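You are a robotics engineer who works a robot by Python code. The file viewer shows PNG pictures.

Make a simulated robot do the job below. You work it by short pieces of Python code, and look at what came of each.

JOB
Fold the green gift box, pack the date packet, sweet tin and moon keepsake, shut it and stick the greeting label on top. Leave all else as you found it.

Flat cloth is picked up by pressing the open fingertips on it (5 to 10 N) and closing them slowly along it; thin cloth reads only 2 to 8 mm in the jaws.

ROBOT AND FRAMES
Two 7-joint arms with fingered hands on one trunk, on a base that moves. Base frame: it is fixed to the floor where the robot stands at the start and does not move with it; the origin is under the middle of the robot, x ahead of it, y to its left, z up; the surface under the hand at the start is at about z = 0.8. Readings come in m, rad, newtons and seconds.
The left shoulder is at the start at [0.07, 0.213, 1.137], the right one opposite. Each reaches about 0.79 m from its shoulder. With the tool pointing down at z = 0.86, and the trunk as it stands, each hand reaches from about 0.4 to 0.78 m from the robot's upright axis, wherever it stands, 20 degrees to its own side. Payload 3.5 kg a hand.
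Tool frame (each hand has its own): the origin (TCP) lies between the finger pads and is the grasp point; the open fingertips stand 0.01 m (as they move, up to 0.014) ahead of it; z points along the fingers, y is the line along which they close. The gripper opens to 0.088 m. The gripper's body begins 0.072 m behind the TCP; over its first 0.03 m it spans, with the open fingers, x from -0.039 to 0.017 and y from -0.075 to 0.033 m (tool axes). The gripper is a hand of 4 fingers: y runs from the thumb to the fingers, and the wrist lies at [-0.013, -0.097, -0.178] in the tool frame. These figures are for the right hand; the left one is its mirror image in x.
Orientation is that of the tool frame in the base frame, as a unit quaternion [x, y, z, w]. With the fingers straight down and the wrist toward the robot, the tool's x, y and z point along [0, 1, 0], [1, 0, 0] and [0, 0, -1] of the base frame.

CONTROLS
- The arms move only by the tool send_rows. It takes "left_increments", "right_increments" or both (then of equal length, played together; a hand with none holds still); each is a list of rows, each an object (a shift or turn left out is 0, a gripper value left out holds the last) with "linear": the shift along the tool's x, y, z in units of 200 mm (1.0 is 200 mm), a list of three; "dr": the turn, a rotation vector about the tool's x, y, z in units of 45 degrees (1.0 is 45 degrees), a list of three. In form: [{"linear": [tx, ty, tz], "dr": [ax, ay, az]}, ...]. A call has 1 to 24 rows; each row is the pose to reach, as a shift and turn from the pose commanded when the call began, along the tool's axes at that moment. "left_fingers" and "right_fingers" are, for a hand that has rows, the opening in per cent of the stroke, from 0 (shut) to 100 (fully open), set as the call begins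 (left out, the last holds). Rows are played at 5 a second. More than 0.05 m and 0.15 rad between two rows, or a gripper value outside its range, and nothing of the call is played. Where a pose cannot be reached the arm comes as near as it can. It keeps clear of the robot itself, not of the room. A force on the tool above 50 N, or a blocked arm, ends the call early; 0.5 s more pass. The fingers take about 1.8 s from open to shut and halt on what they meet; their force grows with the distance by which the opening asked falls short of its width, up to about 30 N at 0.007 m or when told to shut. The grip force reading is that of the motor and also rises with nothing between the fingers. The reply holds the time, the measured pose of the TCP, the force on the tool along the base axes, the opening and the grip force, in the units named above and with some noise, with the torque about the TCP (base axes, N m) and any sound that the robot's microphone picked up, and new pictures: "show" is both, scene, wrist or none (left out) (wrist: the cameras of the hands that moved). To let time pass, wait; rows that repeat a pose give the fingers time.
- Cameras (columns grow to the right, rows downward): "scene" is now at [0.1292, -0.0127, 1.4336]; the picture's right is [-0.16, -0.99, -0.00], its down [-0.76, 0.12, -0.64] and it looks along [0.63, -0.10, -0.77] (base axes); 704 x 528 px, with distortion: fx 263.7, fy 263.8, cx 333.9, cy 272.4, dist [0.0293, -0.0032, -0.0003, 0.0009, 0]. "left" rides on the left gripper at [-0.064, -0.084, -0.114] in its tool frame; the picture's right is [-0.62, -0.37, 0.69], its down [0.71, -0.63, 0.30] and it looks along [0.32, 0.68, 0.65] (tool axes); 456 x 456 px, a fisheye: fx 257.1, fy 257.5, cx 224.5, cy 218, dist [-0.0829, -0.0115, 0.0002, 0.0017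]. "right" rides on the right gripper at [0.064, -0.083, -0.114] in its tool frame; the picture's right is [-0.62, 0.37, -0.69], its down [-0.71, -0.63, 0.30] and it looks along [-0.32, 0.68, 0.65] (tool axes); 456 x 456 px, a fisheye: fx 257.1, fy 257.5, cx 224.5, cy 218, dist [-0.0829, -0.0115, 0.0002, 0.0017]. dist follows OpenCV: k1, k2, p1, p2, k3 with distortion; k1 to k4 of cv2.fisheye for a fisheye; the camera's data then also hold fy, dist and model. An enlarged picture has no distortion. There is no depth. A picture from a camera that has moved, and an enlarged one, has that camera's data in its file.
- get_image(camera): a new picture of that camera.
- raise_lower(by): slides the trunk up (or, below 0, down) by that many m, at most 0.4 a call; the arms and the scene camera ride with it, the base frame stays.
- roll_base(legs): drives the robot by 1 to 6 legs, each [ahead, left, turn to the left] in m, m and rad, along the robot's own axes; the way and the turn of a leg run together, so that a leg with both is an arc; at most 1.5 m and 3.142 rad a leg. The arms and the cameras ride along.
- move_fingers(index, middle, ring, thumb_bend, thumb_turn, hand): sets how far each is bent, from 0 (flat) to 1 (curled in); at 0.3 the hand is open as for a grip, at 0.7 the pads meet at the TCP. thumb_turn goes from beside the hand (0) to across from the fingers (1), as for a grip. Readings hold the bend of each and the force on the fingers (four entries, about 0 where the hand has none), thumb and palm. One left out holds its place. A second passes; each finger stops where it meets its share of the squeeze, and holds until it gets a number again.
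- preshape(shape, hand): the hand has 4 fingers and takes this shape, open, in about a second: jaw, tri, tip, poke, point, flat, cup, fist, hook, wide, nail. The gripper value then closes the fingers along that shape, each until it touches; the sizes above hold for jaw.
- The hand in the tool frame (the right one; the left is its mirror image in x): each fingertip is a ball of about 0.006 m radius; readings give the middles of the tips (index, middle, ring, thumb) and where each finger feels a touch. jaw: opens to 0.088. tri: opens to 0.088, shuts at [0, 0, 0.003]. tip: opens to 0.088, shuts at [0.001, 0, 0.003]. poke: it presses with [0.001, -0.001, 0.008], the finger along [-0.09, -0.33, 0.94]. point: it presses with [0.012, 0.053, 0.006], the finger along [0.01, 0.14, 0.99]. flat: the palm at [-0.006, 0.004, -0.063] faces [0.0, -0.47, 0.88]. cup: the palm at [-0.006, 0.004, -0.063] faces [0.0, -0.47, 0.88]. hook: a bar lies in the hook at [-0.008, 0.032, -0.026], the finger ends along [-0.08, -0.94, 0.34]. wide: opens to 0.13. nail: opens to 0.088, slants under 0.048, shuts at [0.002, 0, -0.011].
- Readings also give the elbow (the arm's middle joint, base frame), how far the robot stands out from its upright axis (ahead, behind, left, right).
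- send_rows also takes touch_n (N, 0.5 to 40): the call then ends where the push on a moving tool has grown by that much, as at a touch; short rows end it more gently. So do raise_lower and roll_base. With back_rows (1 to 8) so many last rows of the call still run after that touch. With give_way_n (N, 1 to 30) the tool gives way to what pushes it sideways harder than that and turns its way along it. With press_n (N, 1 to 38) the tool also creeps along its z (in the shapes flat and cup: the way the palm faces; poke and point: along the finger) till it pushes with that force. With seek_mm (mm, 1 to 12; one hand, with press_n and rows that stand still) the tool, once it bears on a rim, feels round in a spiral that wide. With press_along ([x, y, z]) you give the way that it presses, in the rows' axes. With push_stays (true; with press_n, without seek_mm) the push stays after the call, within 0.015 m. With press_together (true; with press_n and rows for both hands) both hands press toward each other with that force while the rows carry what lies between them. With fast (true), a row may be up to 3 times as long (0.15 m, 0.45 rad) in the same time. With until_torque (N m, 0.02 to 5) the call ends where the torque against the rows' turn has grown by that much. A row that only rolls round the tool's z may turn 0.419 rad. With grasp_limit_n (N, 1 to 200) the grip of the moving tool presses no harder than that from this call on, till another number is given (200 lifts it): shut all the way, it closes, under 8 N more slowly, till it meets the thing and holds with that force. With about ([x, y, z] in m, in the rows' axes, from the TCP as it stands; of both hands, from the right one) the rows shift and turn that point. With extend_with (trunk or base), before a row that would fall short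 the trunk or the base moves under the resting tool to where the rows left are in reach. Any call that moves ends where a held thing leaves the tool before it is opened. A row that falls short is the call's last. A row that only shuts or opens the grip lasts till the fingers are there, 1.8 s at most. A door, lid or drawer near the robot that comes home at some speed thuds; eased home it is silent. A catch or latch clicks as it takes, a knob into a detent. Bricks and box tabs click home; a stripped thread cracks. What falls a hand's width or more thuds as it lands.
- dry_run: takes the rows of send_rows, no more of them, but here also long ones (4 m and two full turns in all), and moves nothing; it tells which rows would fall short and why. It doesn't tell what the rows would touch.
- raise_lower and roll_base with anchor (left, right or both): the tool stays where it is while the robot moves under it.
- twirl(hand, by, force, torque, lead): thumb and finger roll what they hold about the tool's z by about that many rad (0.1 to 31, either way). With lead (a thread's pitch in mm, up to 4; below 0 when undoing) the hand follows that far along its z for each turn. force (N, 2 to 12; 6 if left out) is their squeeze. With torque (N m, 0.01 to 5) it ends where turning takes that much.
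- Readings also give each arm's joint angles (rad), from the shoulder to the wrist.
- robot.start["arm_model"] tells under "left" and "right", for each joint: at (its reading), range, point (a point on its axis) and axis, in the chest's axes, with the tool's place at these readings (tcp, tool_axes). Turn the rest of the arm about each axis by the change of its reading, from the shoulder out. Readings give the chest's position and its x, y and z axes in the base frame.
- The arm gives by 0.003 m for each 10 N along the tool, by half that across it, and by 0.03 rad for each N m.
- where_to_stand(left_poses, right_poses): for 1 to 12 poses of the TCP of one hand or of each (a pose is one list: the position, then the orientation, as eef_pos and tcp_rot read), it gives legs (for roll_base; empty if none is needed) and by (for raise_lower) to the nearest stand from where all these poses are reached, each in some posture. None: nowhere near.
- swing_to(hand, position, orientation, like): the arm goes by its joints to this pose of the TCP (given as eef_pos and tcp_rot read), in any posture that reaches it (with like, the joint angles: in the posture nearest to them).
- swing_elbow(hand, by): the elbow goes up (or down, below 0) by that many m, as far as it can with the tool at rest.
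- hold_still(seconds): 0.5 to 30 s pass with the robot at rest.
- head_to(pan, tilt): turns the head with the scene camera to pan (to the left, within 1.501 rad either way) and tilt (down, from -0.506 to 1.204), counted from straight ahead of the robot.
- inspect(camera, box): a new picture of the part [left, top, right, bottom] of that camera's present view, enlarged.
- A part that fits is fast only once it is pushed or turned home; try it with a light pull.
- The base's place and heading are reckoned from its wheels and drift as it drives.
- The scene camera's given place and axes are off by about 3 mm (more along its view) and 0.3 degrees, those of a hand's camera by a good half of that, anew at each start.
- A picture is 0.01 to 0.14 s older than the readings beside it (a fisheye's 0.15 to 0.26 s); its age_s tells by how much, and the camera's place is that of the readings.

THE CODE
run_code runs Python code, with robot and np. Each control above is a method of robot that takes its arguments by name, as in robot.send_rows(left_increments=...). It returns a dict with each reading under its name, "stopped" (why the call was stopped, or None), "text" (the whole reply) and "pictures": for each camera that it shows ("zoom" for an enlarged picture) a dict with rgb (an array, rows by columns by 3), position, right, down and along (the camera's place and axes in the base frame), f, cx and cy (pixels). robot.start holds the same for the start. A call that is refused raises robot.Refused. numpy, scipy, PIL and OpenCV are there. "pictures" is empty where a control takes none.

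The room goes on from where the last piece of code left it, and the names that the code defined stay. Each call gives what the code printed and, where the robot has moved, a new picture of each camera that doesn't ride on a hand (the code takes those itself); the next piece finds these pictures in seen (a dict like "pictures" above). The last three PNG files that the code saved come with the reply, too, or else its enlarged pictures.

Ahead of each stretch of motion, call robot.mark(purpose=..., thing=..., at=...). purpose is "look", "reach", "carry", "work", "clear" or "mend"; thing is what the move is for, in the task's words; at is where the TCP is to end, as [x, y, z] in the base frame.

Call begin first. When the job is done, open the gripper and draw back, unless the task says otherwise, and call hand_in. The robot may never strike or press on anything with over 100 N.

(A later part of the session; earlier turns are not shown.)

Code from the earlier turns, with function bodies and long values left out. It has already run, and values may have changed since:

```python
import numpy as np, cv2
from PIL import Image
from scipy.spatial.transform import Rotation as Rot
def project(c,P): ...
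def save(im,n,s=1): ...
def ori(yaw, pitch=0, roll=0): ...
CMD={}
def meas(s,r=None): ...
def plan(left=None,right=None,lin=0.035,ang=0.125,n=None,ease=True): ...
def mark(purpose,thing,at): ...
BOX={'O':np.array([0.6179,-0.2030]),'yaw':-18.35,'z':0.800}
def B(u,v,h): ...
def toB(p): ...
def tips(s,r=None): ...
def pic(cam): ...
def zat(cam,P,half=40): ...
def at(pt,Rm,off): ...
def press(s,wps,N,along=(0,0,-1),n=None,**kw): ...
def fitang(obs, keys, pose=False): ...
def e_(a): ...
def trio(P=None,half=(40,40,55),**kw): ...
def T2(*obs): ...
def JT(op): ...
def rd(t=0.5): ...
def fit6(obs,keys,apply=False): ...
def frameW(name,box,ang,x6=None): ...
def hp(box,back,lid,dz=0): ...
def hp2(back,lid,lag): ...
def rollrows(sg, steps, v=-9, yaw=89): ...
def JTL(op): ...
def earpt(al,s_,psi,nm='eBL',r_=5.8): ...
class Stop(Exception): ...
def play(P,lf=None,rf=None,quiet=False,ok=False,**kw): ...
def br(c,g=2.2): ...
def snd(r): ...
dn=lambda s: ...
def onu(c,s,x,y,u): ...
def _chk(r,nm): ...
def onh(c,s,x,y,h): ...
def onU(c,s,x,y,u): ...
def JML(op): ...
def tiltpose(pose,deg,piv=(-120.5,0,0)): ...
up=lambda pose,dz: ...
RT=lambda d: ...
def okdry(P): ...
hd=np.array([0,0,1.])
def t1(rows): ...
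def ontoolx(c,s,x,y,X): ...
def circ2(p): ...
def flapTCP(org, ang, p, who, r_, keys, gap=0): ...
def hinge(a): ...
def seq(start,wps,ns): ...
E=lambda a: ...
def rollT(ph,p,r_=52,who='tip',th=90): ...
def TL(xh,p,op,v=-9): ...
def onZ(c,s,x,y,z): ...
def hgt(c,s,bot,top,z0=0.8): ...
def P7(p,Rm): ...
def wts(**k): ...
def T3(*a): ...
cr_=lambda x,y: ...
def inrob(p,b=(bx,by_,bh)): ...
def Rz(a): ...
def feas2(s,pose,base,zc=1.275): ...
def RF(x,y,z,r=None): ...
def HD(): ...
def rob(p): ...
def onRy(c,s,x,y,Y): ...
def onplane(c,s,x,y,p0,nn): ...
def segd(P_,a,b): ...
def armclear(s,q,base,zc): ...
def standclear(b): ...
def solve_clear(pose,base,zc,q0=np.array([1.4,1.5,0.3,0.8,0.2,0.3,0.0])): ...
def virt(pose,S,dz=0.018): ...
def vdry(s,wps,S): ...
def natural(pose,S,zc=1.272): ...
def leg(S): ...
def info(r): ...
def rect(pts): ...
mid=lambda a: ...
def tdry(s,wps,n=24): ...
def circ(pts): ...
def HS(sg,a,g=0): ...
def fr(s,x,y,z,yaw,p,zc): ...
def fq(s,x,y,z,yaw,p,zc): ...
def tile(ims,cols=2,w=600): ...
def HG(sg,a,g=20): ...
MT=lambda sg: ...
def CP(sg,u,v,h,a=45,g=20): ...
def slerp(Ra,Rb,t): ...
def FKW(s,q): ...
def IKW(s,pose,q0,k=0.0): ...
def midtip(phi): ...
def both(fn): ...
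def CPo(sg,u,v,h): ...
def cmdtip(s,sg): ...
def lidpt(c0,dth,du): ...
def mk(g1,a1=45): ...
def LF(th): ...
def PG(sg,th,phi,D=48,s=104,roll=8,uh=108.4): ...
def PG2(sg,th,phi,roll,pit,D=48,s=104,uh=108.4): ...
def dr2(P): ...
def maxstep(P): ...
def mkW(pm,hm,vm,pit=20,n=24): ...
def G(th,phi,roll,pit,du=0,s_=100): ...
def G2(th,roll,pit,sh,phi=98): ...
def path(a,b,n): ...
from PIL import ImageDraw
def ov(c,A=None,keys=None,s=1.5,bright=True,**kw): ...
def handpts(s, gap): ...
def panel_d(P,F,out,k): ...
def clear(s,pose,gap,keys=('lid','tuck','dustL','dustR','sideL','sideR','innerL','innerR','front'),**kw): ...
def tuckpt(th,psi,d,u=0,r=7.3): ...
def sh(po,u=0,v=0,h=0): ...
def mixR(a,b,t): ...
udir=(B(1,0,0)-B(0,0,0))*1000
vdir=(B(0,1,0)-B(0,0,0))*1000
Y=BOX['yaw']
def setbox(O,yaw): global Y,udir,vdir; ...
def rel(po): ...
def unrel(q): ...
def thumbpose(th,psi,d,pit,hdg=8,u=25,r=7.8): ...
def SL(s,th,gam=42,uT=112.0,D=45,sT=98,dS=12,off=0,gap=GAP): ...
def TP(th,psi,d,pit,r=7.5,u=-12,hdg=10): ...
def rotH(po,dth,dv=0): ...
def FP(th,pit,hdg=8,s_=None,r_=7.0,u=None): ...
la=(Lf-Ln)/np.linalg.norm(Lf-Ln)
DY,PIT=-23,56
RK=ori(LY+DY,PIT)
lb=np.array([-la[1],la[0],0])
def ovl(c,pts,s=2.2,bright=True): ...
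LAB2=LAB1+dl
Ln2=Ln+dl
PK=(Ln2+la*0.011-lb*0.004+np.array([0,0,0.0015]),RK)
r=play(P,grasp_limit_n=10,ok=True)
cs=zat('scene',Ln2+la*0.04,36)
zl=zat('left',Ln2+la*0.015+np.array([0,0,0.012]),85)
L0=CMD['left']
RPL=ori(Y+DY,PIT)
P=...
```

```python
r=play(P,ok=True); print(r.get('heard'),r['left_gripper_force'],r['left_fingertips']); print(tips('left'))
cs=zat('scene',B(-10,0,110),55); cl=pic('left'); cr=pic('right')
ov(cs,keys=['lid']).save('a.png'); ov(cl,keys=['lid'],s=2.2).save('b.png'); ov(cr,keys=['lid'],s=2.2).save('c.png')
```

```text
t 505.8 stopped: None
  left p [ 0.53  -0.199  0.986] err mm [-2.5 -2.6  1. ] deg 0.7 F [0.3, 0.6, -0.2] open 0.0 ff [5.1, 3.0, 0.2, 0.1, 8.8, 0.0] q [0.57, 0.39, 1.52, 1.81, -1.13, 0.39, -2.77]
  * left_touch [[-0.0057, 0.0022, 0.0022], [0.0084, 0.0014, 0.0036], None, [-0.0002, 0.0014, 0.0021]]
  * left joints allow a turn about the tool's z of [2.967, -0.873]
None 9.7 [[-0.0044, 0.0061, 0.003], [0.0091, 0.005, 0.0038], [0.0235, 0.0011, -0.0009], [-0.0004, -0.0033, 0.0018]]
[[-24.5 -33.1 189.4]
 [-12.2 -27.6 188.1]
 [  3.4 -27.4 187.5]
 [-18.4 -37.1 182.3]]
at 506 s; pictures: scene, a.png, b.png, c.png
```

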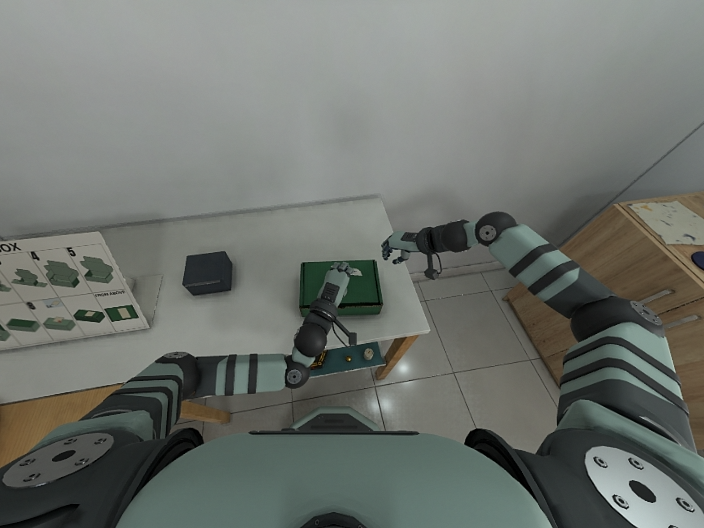

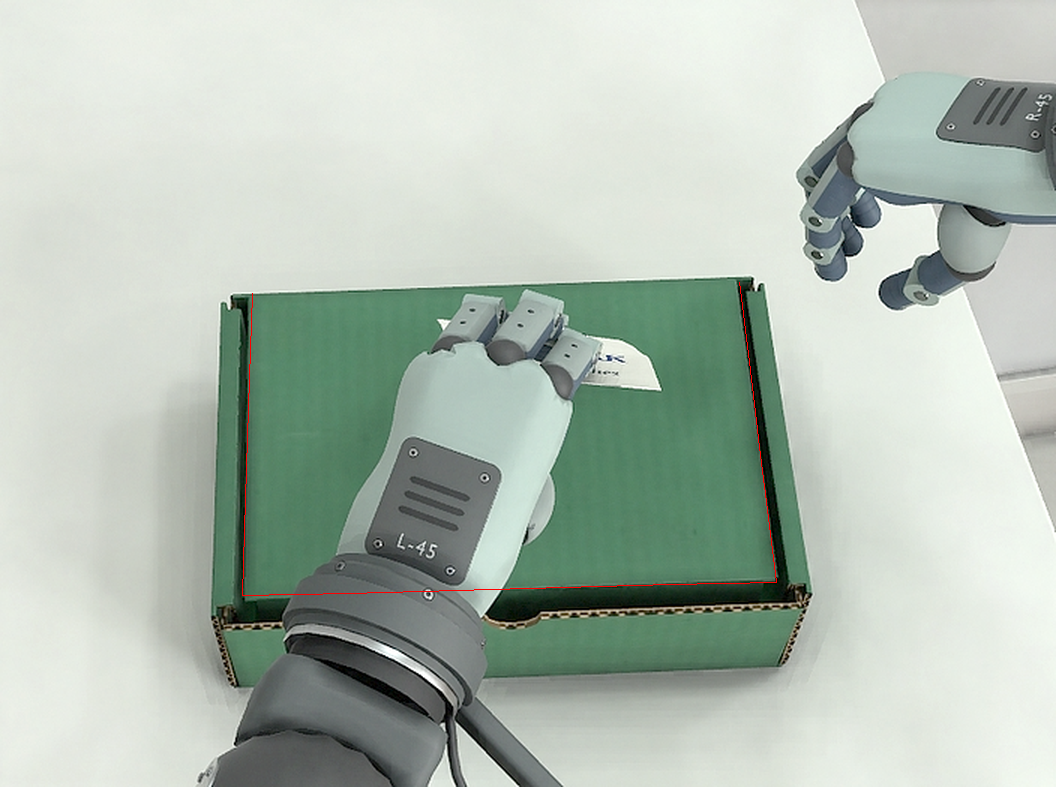

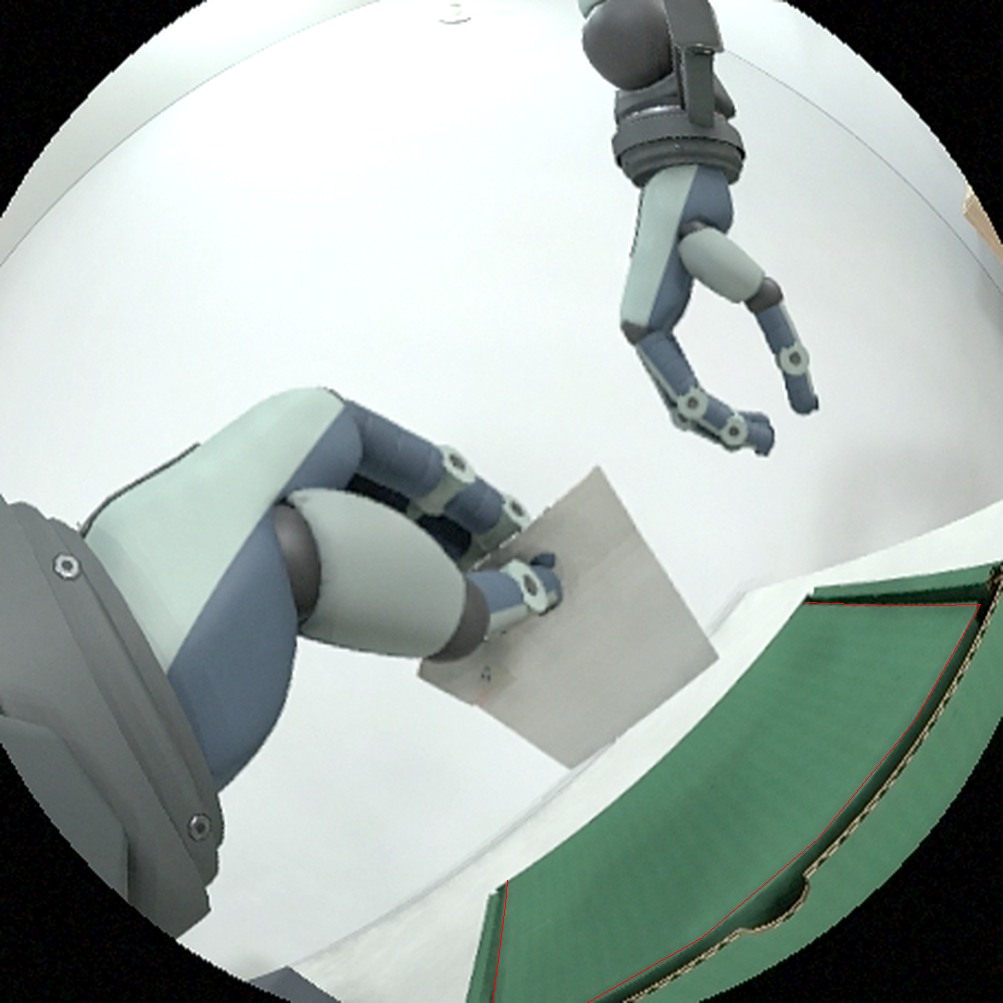

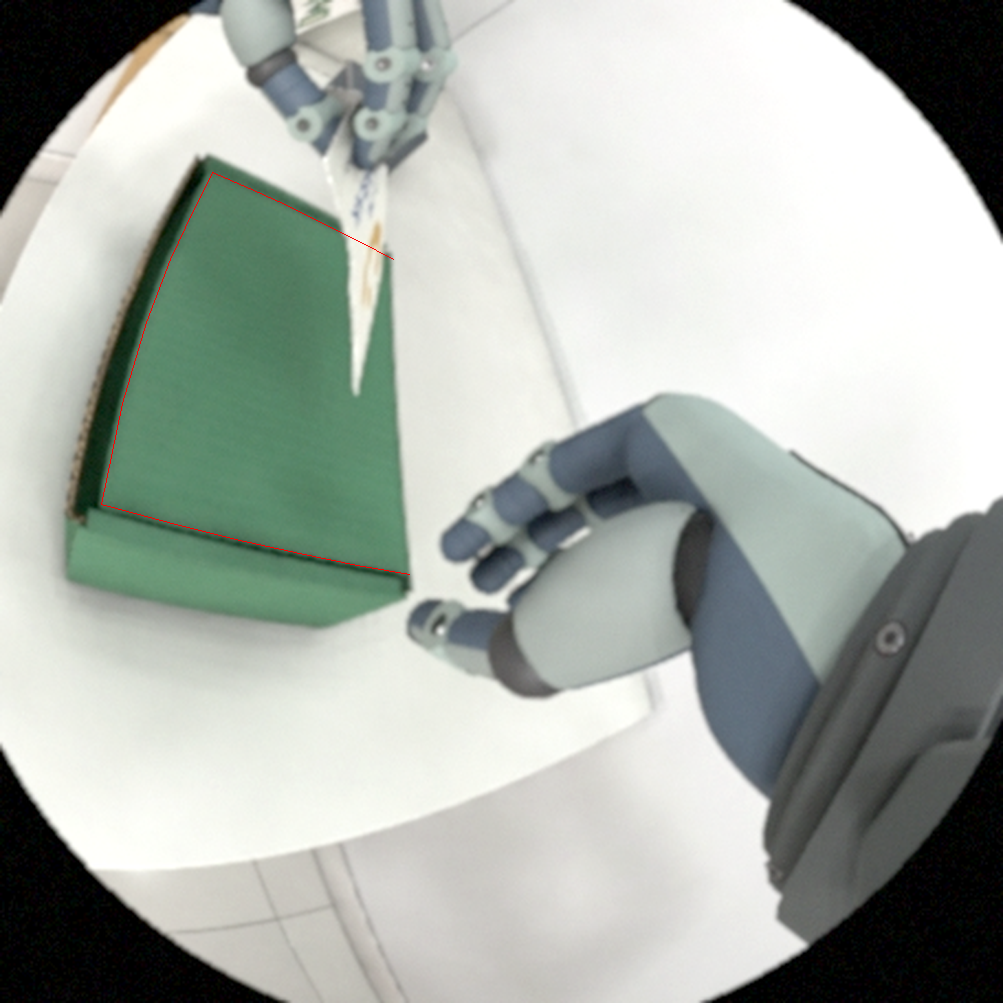

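```python
print('FR',T2((cl,2.2,719,659),(cr,2.2,356,395)))
print('NR',T2((cl,2.2,597,465),(cs,1.5,661,391)),T2((cl,2.2,597,465),(cr,2.2,323,155)))
print('FL',T2((cl,2.2,571,770),(cr,2.2,388,245)))
zr=zat('right',B(-20,-10,150),95); zl=zat('left',B(-20,-10,155),85); zs=zat('scene',B(-20,-10,165),22)
save(br(zr,1.6),'a.png',2.2); save(br(zl,1.8),'b.png',2.2); save(br(zs,1.8),'c.png',1.5)
```

```text
FR (array([-48.6,  27.8, 108. ]), [0.0008, 0.0008])
NR (array([-51.5, -48.5, 192.9]), [0.0, 0.0]) (array([-50.9, -50.8, 192.7]), [0.0001, 0.0001])
FL (array([ 27. ,  26.9, 124.5]), [0.0056, 0.0056])
at 506 s; pictures: a.png, b.png, c.png
```

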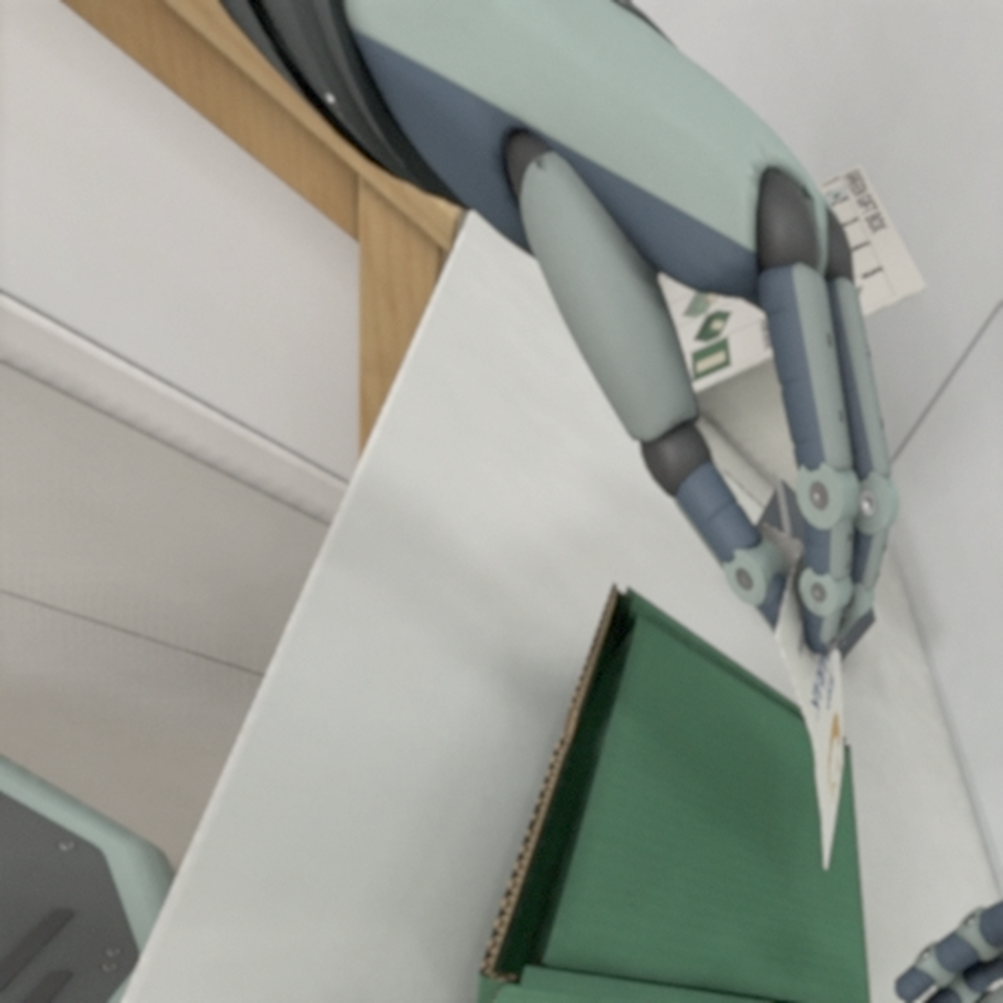

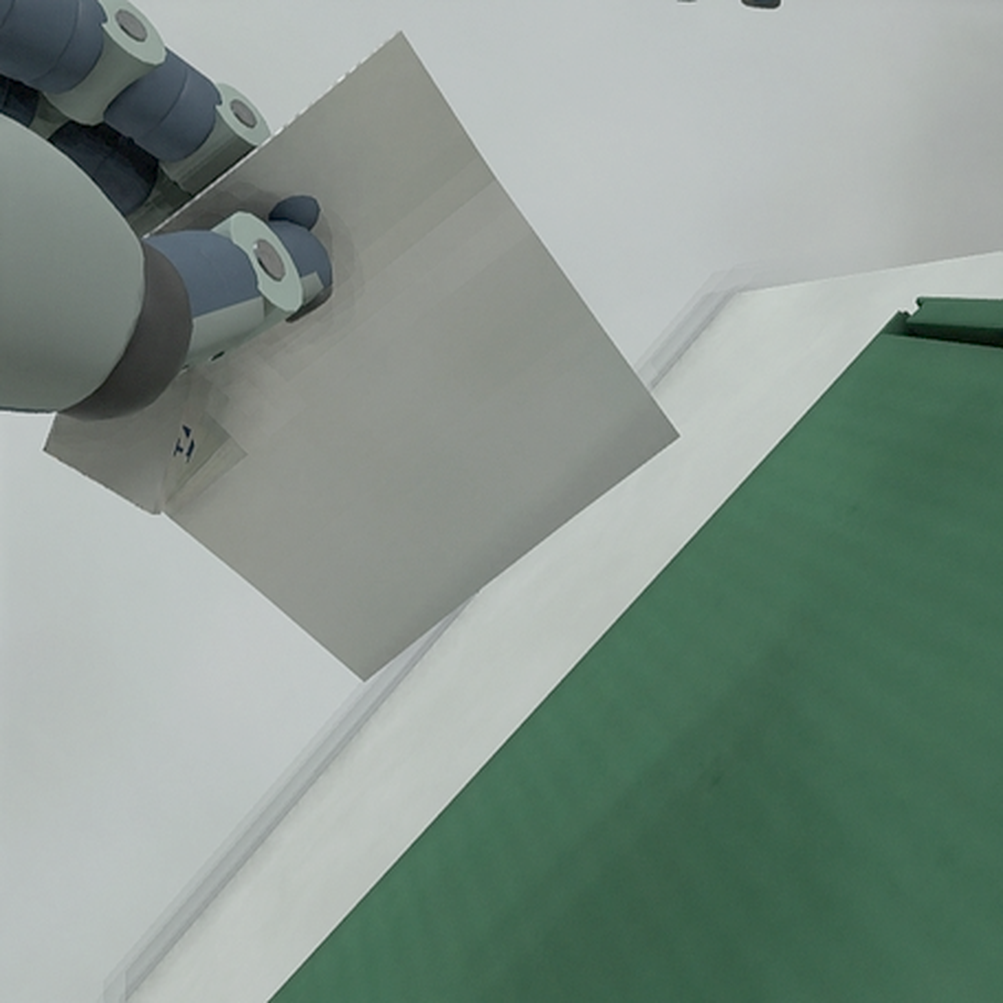

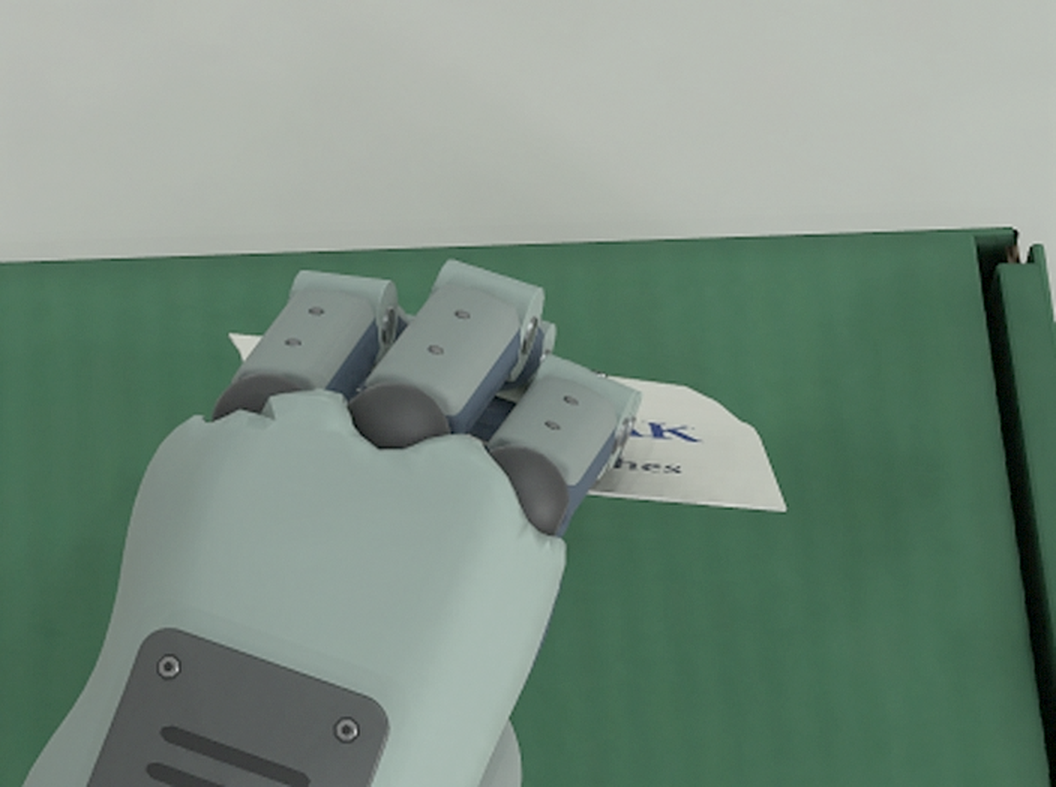

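```python
FR=B(*T2((zl,2.2,679,435),(zr,2.2,826,869))[0]); NR=B(*T2((zl,2.2,400,31),(zs,1.5,786,511))[0]); print(toB(FR),toB(NR),np.linalg.norm(FR-NR))
def onsph(c,s,x,y,C,Rr):
    p0=c['position']; d=onZ(c,s,x,y,0.5)-p0; d/=np.linalg.norm(d)
    if d@c['along']<0: d=-d
    b=d@(p0-C); q=b*b-((p0-C)@(p0-C)-Rr*Rr); return [p0+d*(-b+sg*np.sqrt(max(q,0))) for sg in (-1,1)]
for p in onsph(zl,2.2,365,681,FR,0.076): print('FL',toB(p).round(1),round(np.linalg.norm(p-NR)*1000,1))
for p in onsph(zl,2.2,365,681,NR,0.1375): print('FL2',toB(p).round(1),round(np.linalg.norm(p-FR)*1000,1))
for p in onsph(zl,2.2,44,450,NR,0.076): print('NL',toB(p).round(1),round(np.linalg.norm(p-FR)*1000,1))
print(T2((zl,2.2,44,450),(zs,1.5,229,334)),T2((zl,2.2,44,450),(zr,2.2,781,483)))
print(T2((zl,2.2,365,681),(zr,2.2,845,730)))
obs=[(cs,1.5,231,298,'back',115.5,73),(cs,1.5,751,279,'back',-115.5,73),(cs,1.5,244,599,'lid',108,145),(cs,1.5,780,582,'lid',-108,145),(cs,1.5,224,630,'front',115.5,73),(cs,1.5,804,606,'front',-115.5,73),
(cl,2.2,978,601,'lid',-108,145),(cl,2.2,808,597,'back',-115.5,73),(cl,2.2,793,897,'front',0,62),(cr,2.2,100,508,'lid',-108,145),(cr,2.2,211,173,'lid',108,145),(cr,2.2,408,580,'back',-115.5,73),(cr,2.2,70,580,'base',-119,-75)]
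x=fit6(obs,['lid'])
```

```text
[-49.1  27.7 108. ] [-51.6 -48.  192.2] 0.11325360921401129
FL [ 19.2   0.  126.4] 107.9
FL [ 26.1  33.7 117.1] 135.5
FL2 [ -17.5 -180.3  176.4] 221.2
FL2 [ 26.6  36.  116.4] 76.6
NL [  6.7 -96.  183.9] 155.5
NL [ 23.3 -36.5 186.9] 124.9
(array([ 28.4, -13.3, 188.3]), [0.0014, 0.0014]) (array([ 21. , -53. , 192.5]), [0.0067, 0.0067])
(array([ 26.8,  23.3, 126.4]), [0.007, 0.007])
shift [ 0.8 -0.7  0.6] rot [-0.3 -0.6 -1.4] {'lid': np.float64(96.3)} res [-0.1, 0.1, -0.0, -0.1, 0.8, 0.9, -0.5, -1.6, 0.5, 0.3, 0.4, -0.2, 0.6, 0.8, 0.7, -0.6, -0.8, 4.6, 2.1, 1.0, -1.0, -1.5, 2.5, 3.4, -1.8, -1.3]
corners [[122.0, 71.0, 3.0], [118.0, -79.0, 4.0], [-120.0, -73.0, 1.0], [-116.0, 77.0, 0.0]]
at 506 s; pictures: none, as the robot has not moved
```

```python
fitang(obs[:9],['lid'],True); setbox(BOX['O'],BOX['yaw'])
FL=(onsph(zl,2.2,365,681,FR,0.076)[1]+onsph(zl,2.2,365,681,NR,0.1365)[1])/2
def labframe(FR,FL,NR):
    e1=(FL-FR)/np.linalg.norm(FL-FR); e2=FR-NR; e2-=e1*(e1@e2); e2/=np.linalg.norm(e2); return (FR+FL)/2,np.array([e1,e2,np.cross(e1,e2)]).T
Lo,LR=labframe(FR,FL,NR); pm,Rm=meas('left')
LoT,LRT=Rm.T@(Lo-pm),Rm.T@LR; print(LoT.round(4),LRT.round(3), 'tcp in label',(LR.T@(pm-Lo)*1000).round(1))
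def place(sig,u,v,h):
    s_=np.radians(sig); e2=vdir*np.cos(s_)-hd*np.sin(s_); Rt=np.array([udir,e2,np.cross(udir,e2)]).T@LRT.T; return at(B(u,v,h),Rt,LoT)
PP1=place(43,-20,62,84); print(toB(PP1[0]).round(1),'x',(Rz(-Y)@PP1[1])[:,0].round(2),'y',(Rz(-Y)@PP1[1])[:,1].round(2),'z',(Rz(-Y)@PP1[1])[:,2].round(2))
PP2=place(43,-20,62,75); u0=toB(PP2[0])[0]
PP3=(B(u0,-31,104),place(40,0,0,0)[1])
PL=seq(CMD['left'],[PP1,PP2,PP3],[5,2,6]); print(dr2({'left':PL}),clear('left',PP3,0.012,keys=('lid','front','sideL')))
RD=Rot.from_rotvec(udir*np.radians(-4)).as_matrix()@ori(Y+88,-1)
def dab(vc,h): return at(B(-39,vc-6,h),RD,np.array([0,-0.019,0.002]))
for t in ([0.005,0.019,0.003],[-0.009,0.019,0.003],[-0.023,0.019,0.0005],[0,-0.019,0.002]): print(toB(dab(43,81)[0]+RD@np.array(t)).round(1))
PR=seq(CMD['right'],[dab(43,120),dab(43,81),dab(5,85),dab(-33,80)],[6,2,2,2]); print(dr2({'right':PR}))
lp,lr=handpts('left',0.012); rp,rr=handpts('right',0.038)
for pl in (PP2,PP3):
  for po in PR[3:8]:
    print(round((np.linalg.norm((pl[0]+lp@pl[1].T)[:,None]-(po[0]+rp@po[1].T)[None],axis=2)-lr[:,None]-rr[None]).min()*1000),end=' ')
  print()
```

```text
{'lid': 96.2} pose [-0.08  0.2   1.17] res mm [0.5, 0.0, 0.6, -0.9, 0.9, 0.7, -0.5, -2.0, 0.6, 0.4, 0.4, -0.4, 0.3, 0.4, 0.3, -1.6, -0.6, 4.7]
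{'O': array([ 0.571, -0.191]), 'yaw': np.float64(-14.643973425108166), 'z': 0.8}
[ 0.033 -0.028  0.09 ] [[ 0.942  0.291 -0.168]
 [-0.082 -0.284 -0.955]
 [-0.326  0.914 -0.243]] tcp in label [  -3.9 -100.1    0.5]
[-23.9 -11.5 151.9] x [ 0.33  0.94 -0.08] y [ 0.44 -0.08  0.89] z [ 0.83 -0.33 -0.45]
every row is in reach {'lid': (8, 35), 'front': (4, 36)}
[-0.9 33.5 79.1]
[-1.4 47.4 80.1]
[-1.8 61.2 83.5]
[-39.  37.  81.]
every row is in reach
25 18 20 16 11 
53 45 41 39 38
at 506 s; pictures: scene
```

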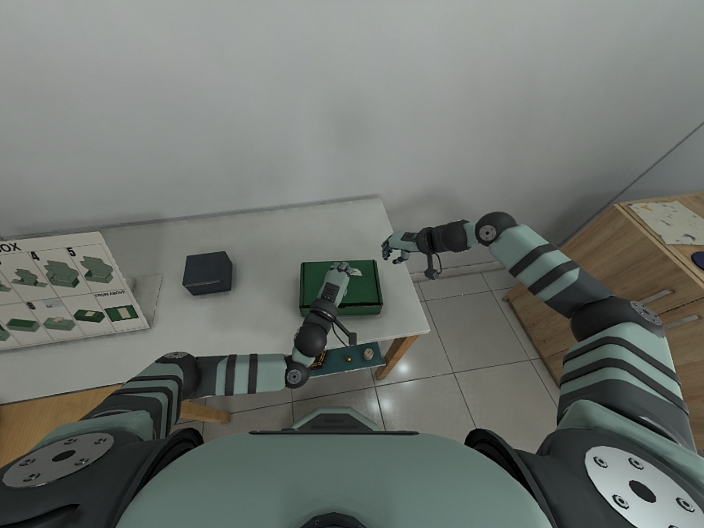

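```python
r=play({'left':seq(CMD['left'],[PP1],[5])},ok=True); print(r.get('heard'))
pm,Rm=meas('left'); Lo2=pm+Rm@LoT; LR2=Rm@LRT
pred=[Lo2-LR2[:,0]*0.038,Lo2+LR2[:,0]*0.038,Lo2+LR2[:,0]*0.038-LR2[:,1]*0.114,Lo2-LR2[:,0]*0.038-LR2[:,1]*0.114]; print([toB(p).round(1) for p in pred])
TGT=[B(-58,62,75),B(18,62,75),B(18,-52,71),B(-58,-52,71)]
zr=zat('right',B(-20,30,100),85); zl=zat('left',B(-20,30,105),95); zs=zat('scene',B(-20,20,100),30)
def ovl2(c,Ps,s=2.2):
    im=Image.fromarray(br(c,1.8)); im=im.resize((int(im.width*s),int(im.height*s)),Image.LANCZOS); d=ImageDraw.Draw(im)
    for pts,col in zip(Ps,[(255,0,0),(0,0,255),(255,255,0)]):
        pts=list(pts)+[pts[0]]; out=[]
        for a,b in zip(pts[:-1],pts[1:]):
            for t in np.linspace(0,1,6): out.append(tuple((project(c,a+(b-a)*t)+.5)*s-.5))
        d.line(out,fill=col,width=1)
    return im
LID=[B(-108,80,75.5),B(108,80,75.5),B(108,-65,70),B(-108,-65,70)]
ovl2(zr,[pred,TGT,LID]).save('a.png'); ovl2(zl,[pred,TGT,LID]).save('b.png'); ovl2(zs,[pred,TGT,LID],1.5).save('c.png')
```

```text
t 507.5 stopped: None
  left p [ 0.552 -0.213  0.953] err mm [-1.6 -1.3  1. ] deg 0.6 F [-0.2, -0.5, -0.2] open 0.0 ff [5.3, 2.8, 0.2, 0.1, 8.9, 0.0] q [0.5, 0.22, 1.54, 1.43, -1.23, 0.18, -2.58]
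  * left_touch [[-0.0047, 0.002, 0.0025], [0.008, -0.0005, 0.0027], None, [-0.0006, 0.0013, 0.0021]]
  * left joints allow a turn about the tool's z of [3.142, -0.698]
None
[array([-60.3,  60.4,  84.8]), array([15.7, 61.1, 85. ]), array([ 16.4, -22.2, 162.9]), array([-59.6, -22.9, 162.7])]
at 507 s; pictures: scene, a.png, b.png, c.png
```

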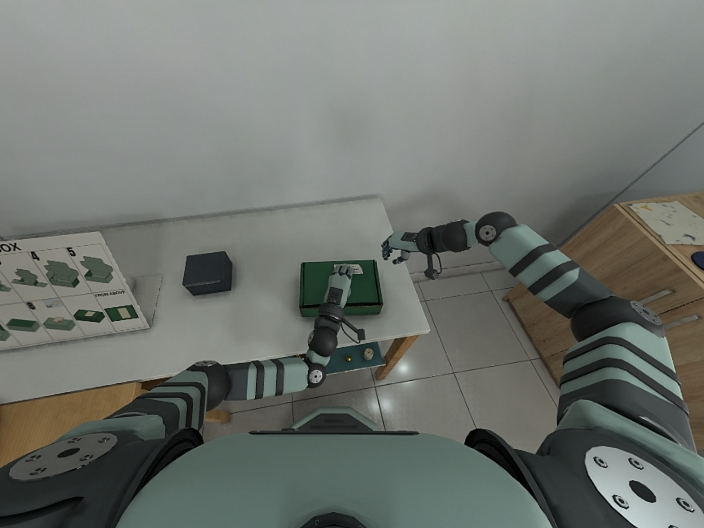

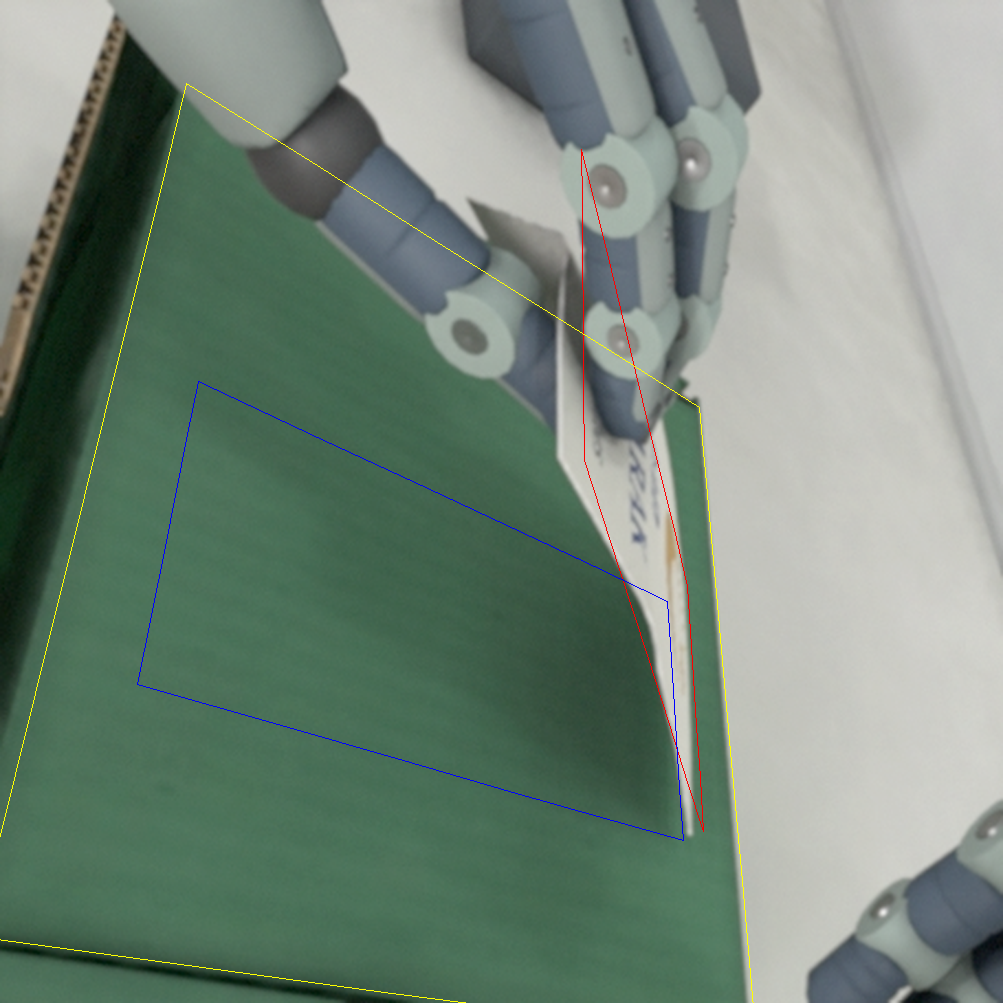

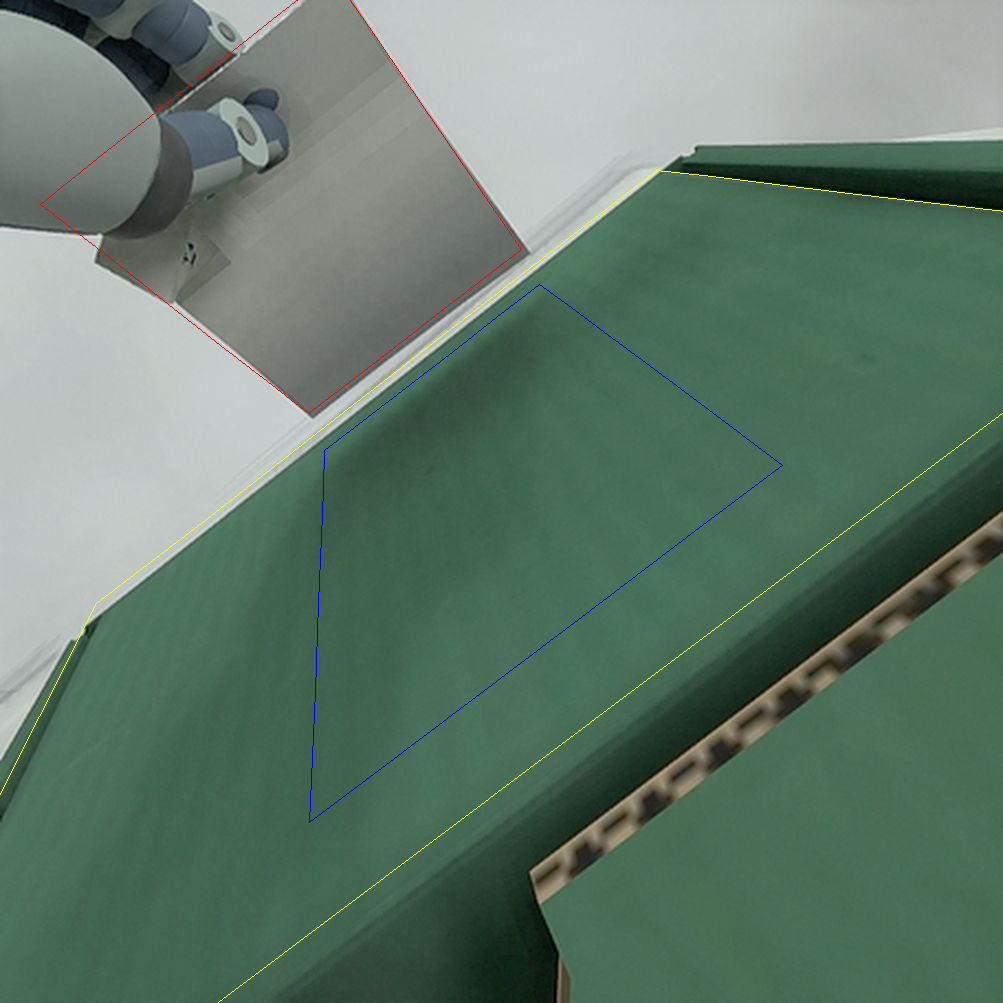

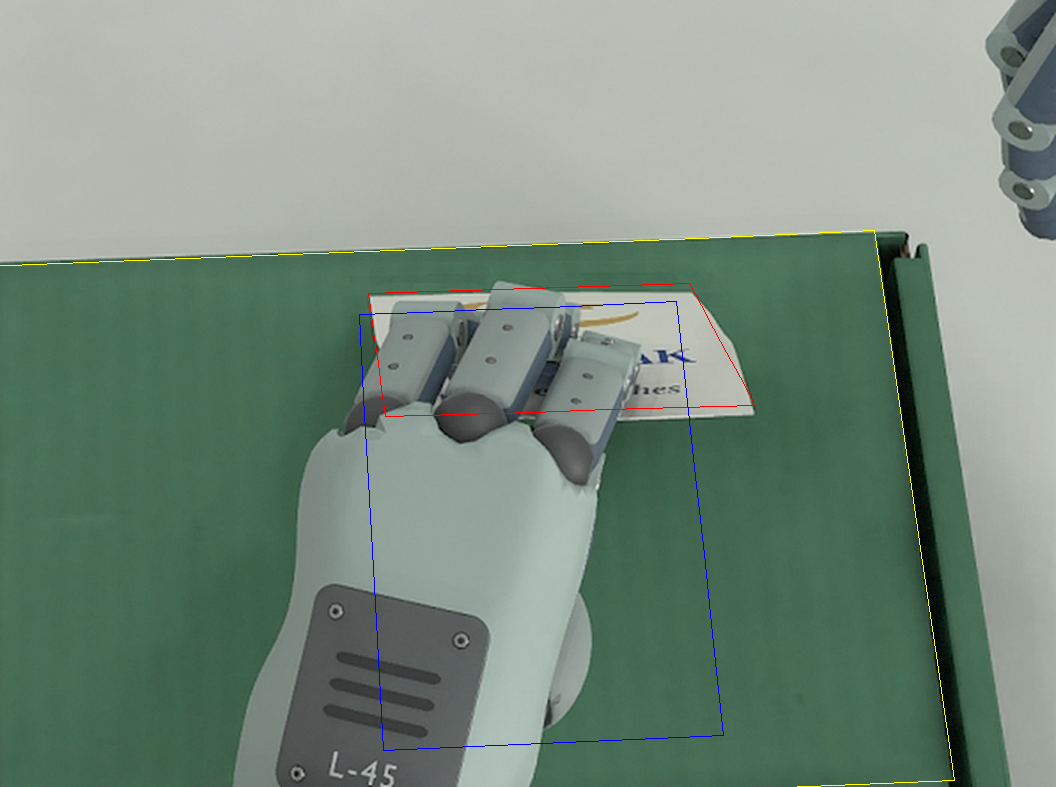

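```python
def place2(sig,ang,rad,du=2,dv=2.5,dh=-0.5):
    Rt=Rz(1.0)@place(sig,0,0,0)[1]; a=np.radians(ang); return (B(-23.9+du-1.3,62+dv-rad*np.cos(a),75+dh+rad*np.sin(a)),Rt)
PL=[(CMD['left'][0]*0.4+place2(43,43,100)[0]*0.6+vdir*0.001,place2(43,43,100)[1]),place2(43,43,100)]+[place2(43-3*t,43-25.5*t,100-2.6*t**1.5) for t in np.linspace(0,1,8)[1:]]
RD=Rot.from_rotvec(udir*np.radians(4)).as_matrix()@ori(Y+88,-0.5)
for t in ([0.005,0.019,0.003],[-0.009,0.019,0.003],[-0.023,0.019,0.0005],[0,-0.019,0.002]): print(toB(dab(43,81)[0]+RD@np.array(t)).round(1))
PR=plan(right=[sh(dab(43,125),-45,4,0),dab(43,102)],n=len(PL))['right']
P={'left':PL,'right':PR}; t=dr2(P); print(t,maxstep(P),toB(PL[-1][0]))
print([round((np.linalg.norm((pl[0]+lp@pl[1].T)[:,None]-(po[0]+rp@po[1].T)[None],axis=2)-lr[:,None]-rr[None]).min()*1000) for pl,po in zip(PL,PR)])
if 'every row' in t and max(maxstep(P))<0.15:
    mark('carry','greeting label',PL[-1][0])
    r=play(P,rf=30,ok=True); print(r.get('heard'),r['right_fingertips']); print(tips('left'),tips('right'))
    zr=zat('right',B(-20,10,80),110); zl=zat('left',B(-20,10,85),95); zs=zat('scene',B(-20,10,80),32)
    ovl2(zr,[TGT,LID]).save('a.png'); ovl2(zl,[TGT,LID]).save('b.png'); ovl2(zs,[TGT,LID],1.5).save('c.png')
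```

```text
[-0.9 33.2 79.9]
[-1.3 47.2 79. ]
[-1.8 61.3 80.5]
[-39.  37.  81.]
every row is in reach [np.float64(0.017), np.float64(0.104)] [-23.2   -28.392 103.789]
[78, 66, 58, 52, 48, 47, 42, 37, 38]
t 509.7 stopped: None
  left p [ 0.535 -0.207  0.905] err mm [-2.6 -0.3  1.6] deg 0.6 F [0.0, 0.0, 0.0] open 0.0 ff [5.3, 2.9, 0.2, 0.1, 8.9, 0.1] q [0.37, 0.11, 1.59, 1.15, -1.27, -0.03, -2.48]
  right p [ 0.602 -0.222  0.903] err mm [ 0.1 -1.6 -0.4] deg 0.3 F [-0.2, 0.1, 0.3] open 0.0243 ff [0.0, 0.0, 0.1, 0.1, 0.0, 0.0] q [1.38, 0.06, 1.33, 0.51, 0.98, -0.7, -2.52]
  * left_touch [[-0.0045, 0.0016, 0.0024], [0.0076, 0.0, 0.0026], None, [-0.0003, 0.0012, 0.002]]
  * left joints allow a turn about the tool's z of [2.967, -0.524]
  * right joints allow a turn about the tool's z of [0.0, 0.0]
None [[0.0054, 0.0195, 0.004], [-0.0092, 0.0195, 0.004], [-0.0219, 0.0198, -0.0001], [0.0008, -0.0199, 0.002]]
[[-30.1 -27.8 109.2]
 [-17.1 -22.6 108. ]
 [ -1.7 -23.6 105.5]
 [-24.8 -30.7 101.7]] [[ -1.9  33.3  99.7]
 [ -2.4  47.8  98.6]
 [ -2.5  60.8 101.8]
 [-41.4  36.7 101.6]]
at 510 s; pictures: scene, a.png, b.png, c.png
```

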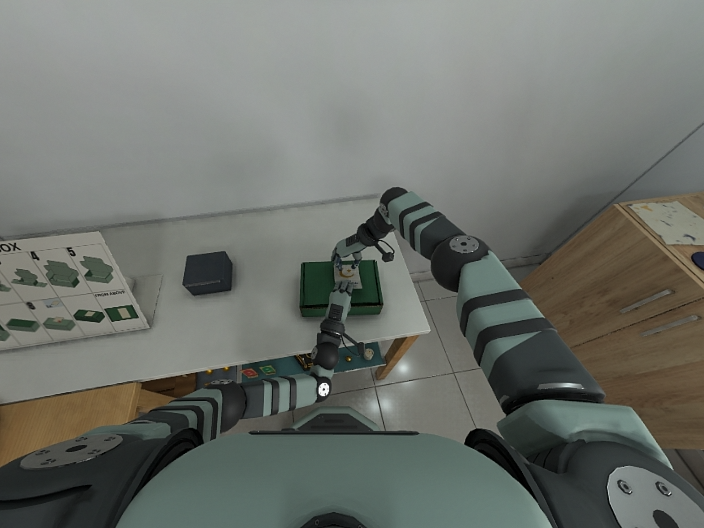

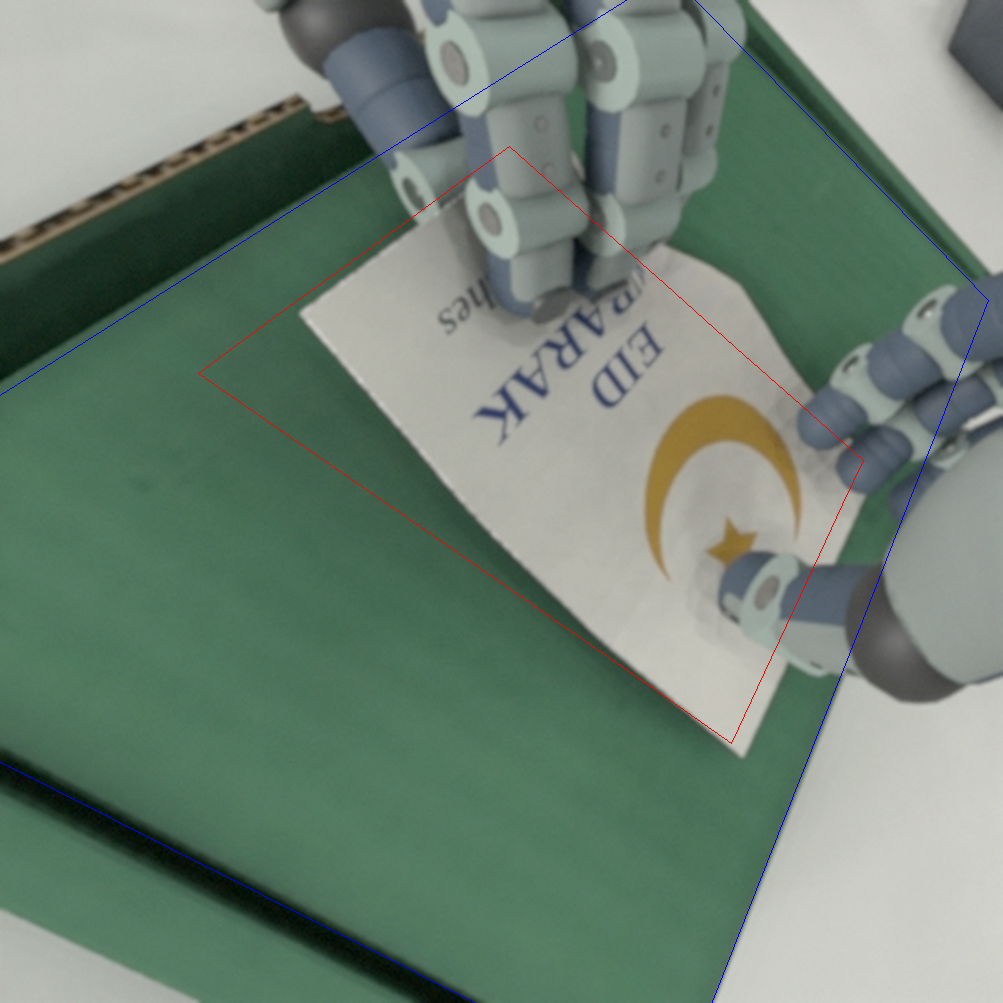

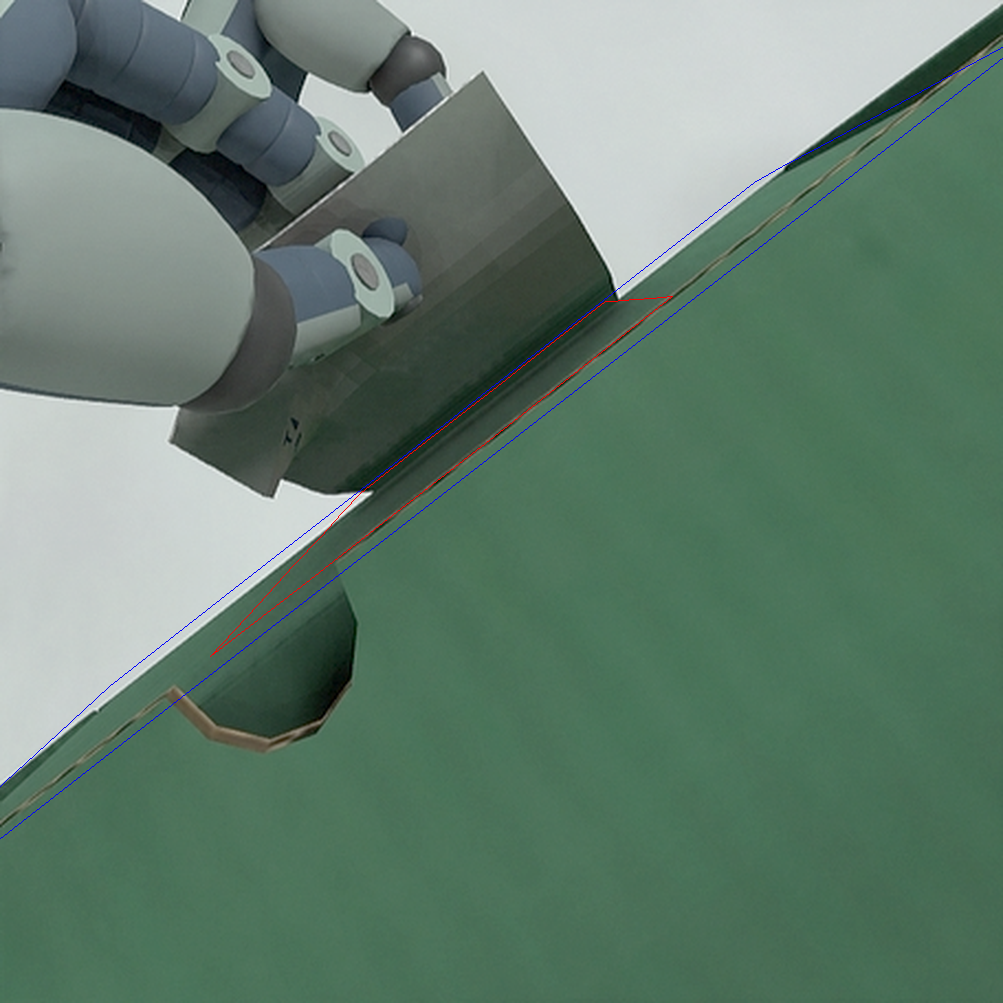

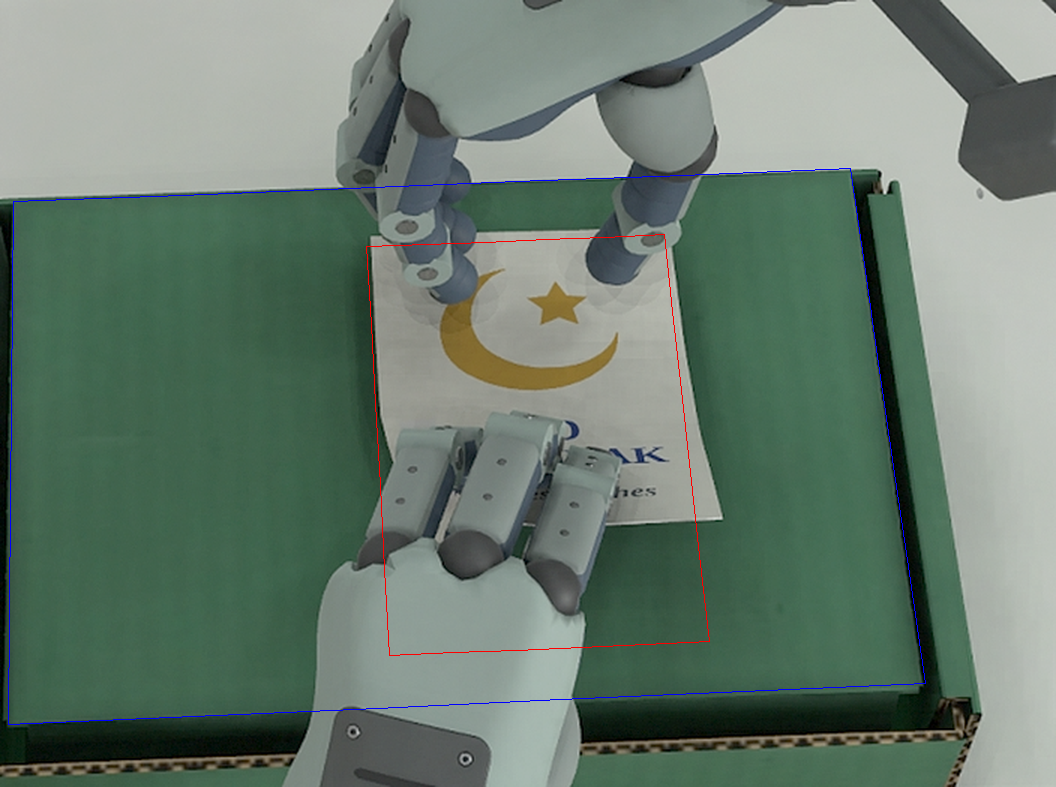

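```python
D1=dab(43,84); print(dr2({'right':seq(CMD['right'],[D1,dab(43,75)],[2,2])}))
mark('work','greeting label (press it on)',dab(43,80)[0])
r=play({'right':seq(CMD['right'],[D1],[2])},ok=True,quiet=True)
r=press('right',[D1],13,n=3,ok=True); print(r.get('heard')); print(tips('right'),r['left_force'],r['left_finger forces'])
zr=zat('right',B(-20,10,80),110); zl=zat('left',B(-20,10,85),95); zs=zat('scene',B(-20,10,80),32)
ovl2(zr,[TGT,LID]).save('a.png'); ovl2(zs,[TGT,LID],1.5).save('c.png')
```

```text
every row is in reach
t 511.7 stopped: None
  right p [ 0.603 -0.219  0.884] err mm [ 0.8  1.2 -1.9] deg 0.6 F [-2.9, -0.4, 13.7] open 0.0265 ff [1.8, 8.0, 0.0, 0.0, 4.2, 0.0] q [1.34, 0.01, 1.22, 0.42, 0.87, -0.8, -2.47]
  * left_mean force [2.09, -0.65, -1.07]
  * left_touch [[-0.0057, 0.0025, 0.0017], [0.0084, -0.0003, 0.0023], None, [-0.0003, 0.0015, 0.002]]
  * right_mean force [-1.1, 0.1, 10.0]
  * right_touch [[0.0009, 0.0196, 0.0101], [-0.0127, 0.0156, 0.0081], None, [-0.0049, -0.0225, 0.0096]]
  * right joints allow a turn about the tool's z of [0.0, -0.175]
None
[[  1.   33.2  80.2]
 [ -0.9  47.4  82.2]
 [  0.4  60.7  82.5]
 [-38.5  36.7  82. ]] [1.2, -0.2, -1.9] [5.1, 2.5, 0.2, 0.1, 8.1, 0.1]
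at 512 s; pictures: scene, a.png, c.png
```

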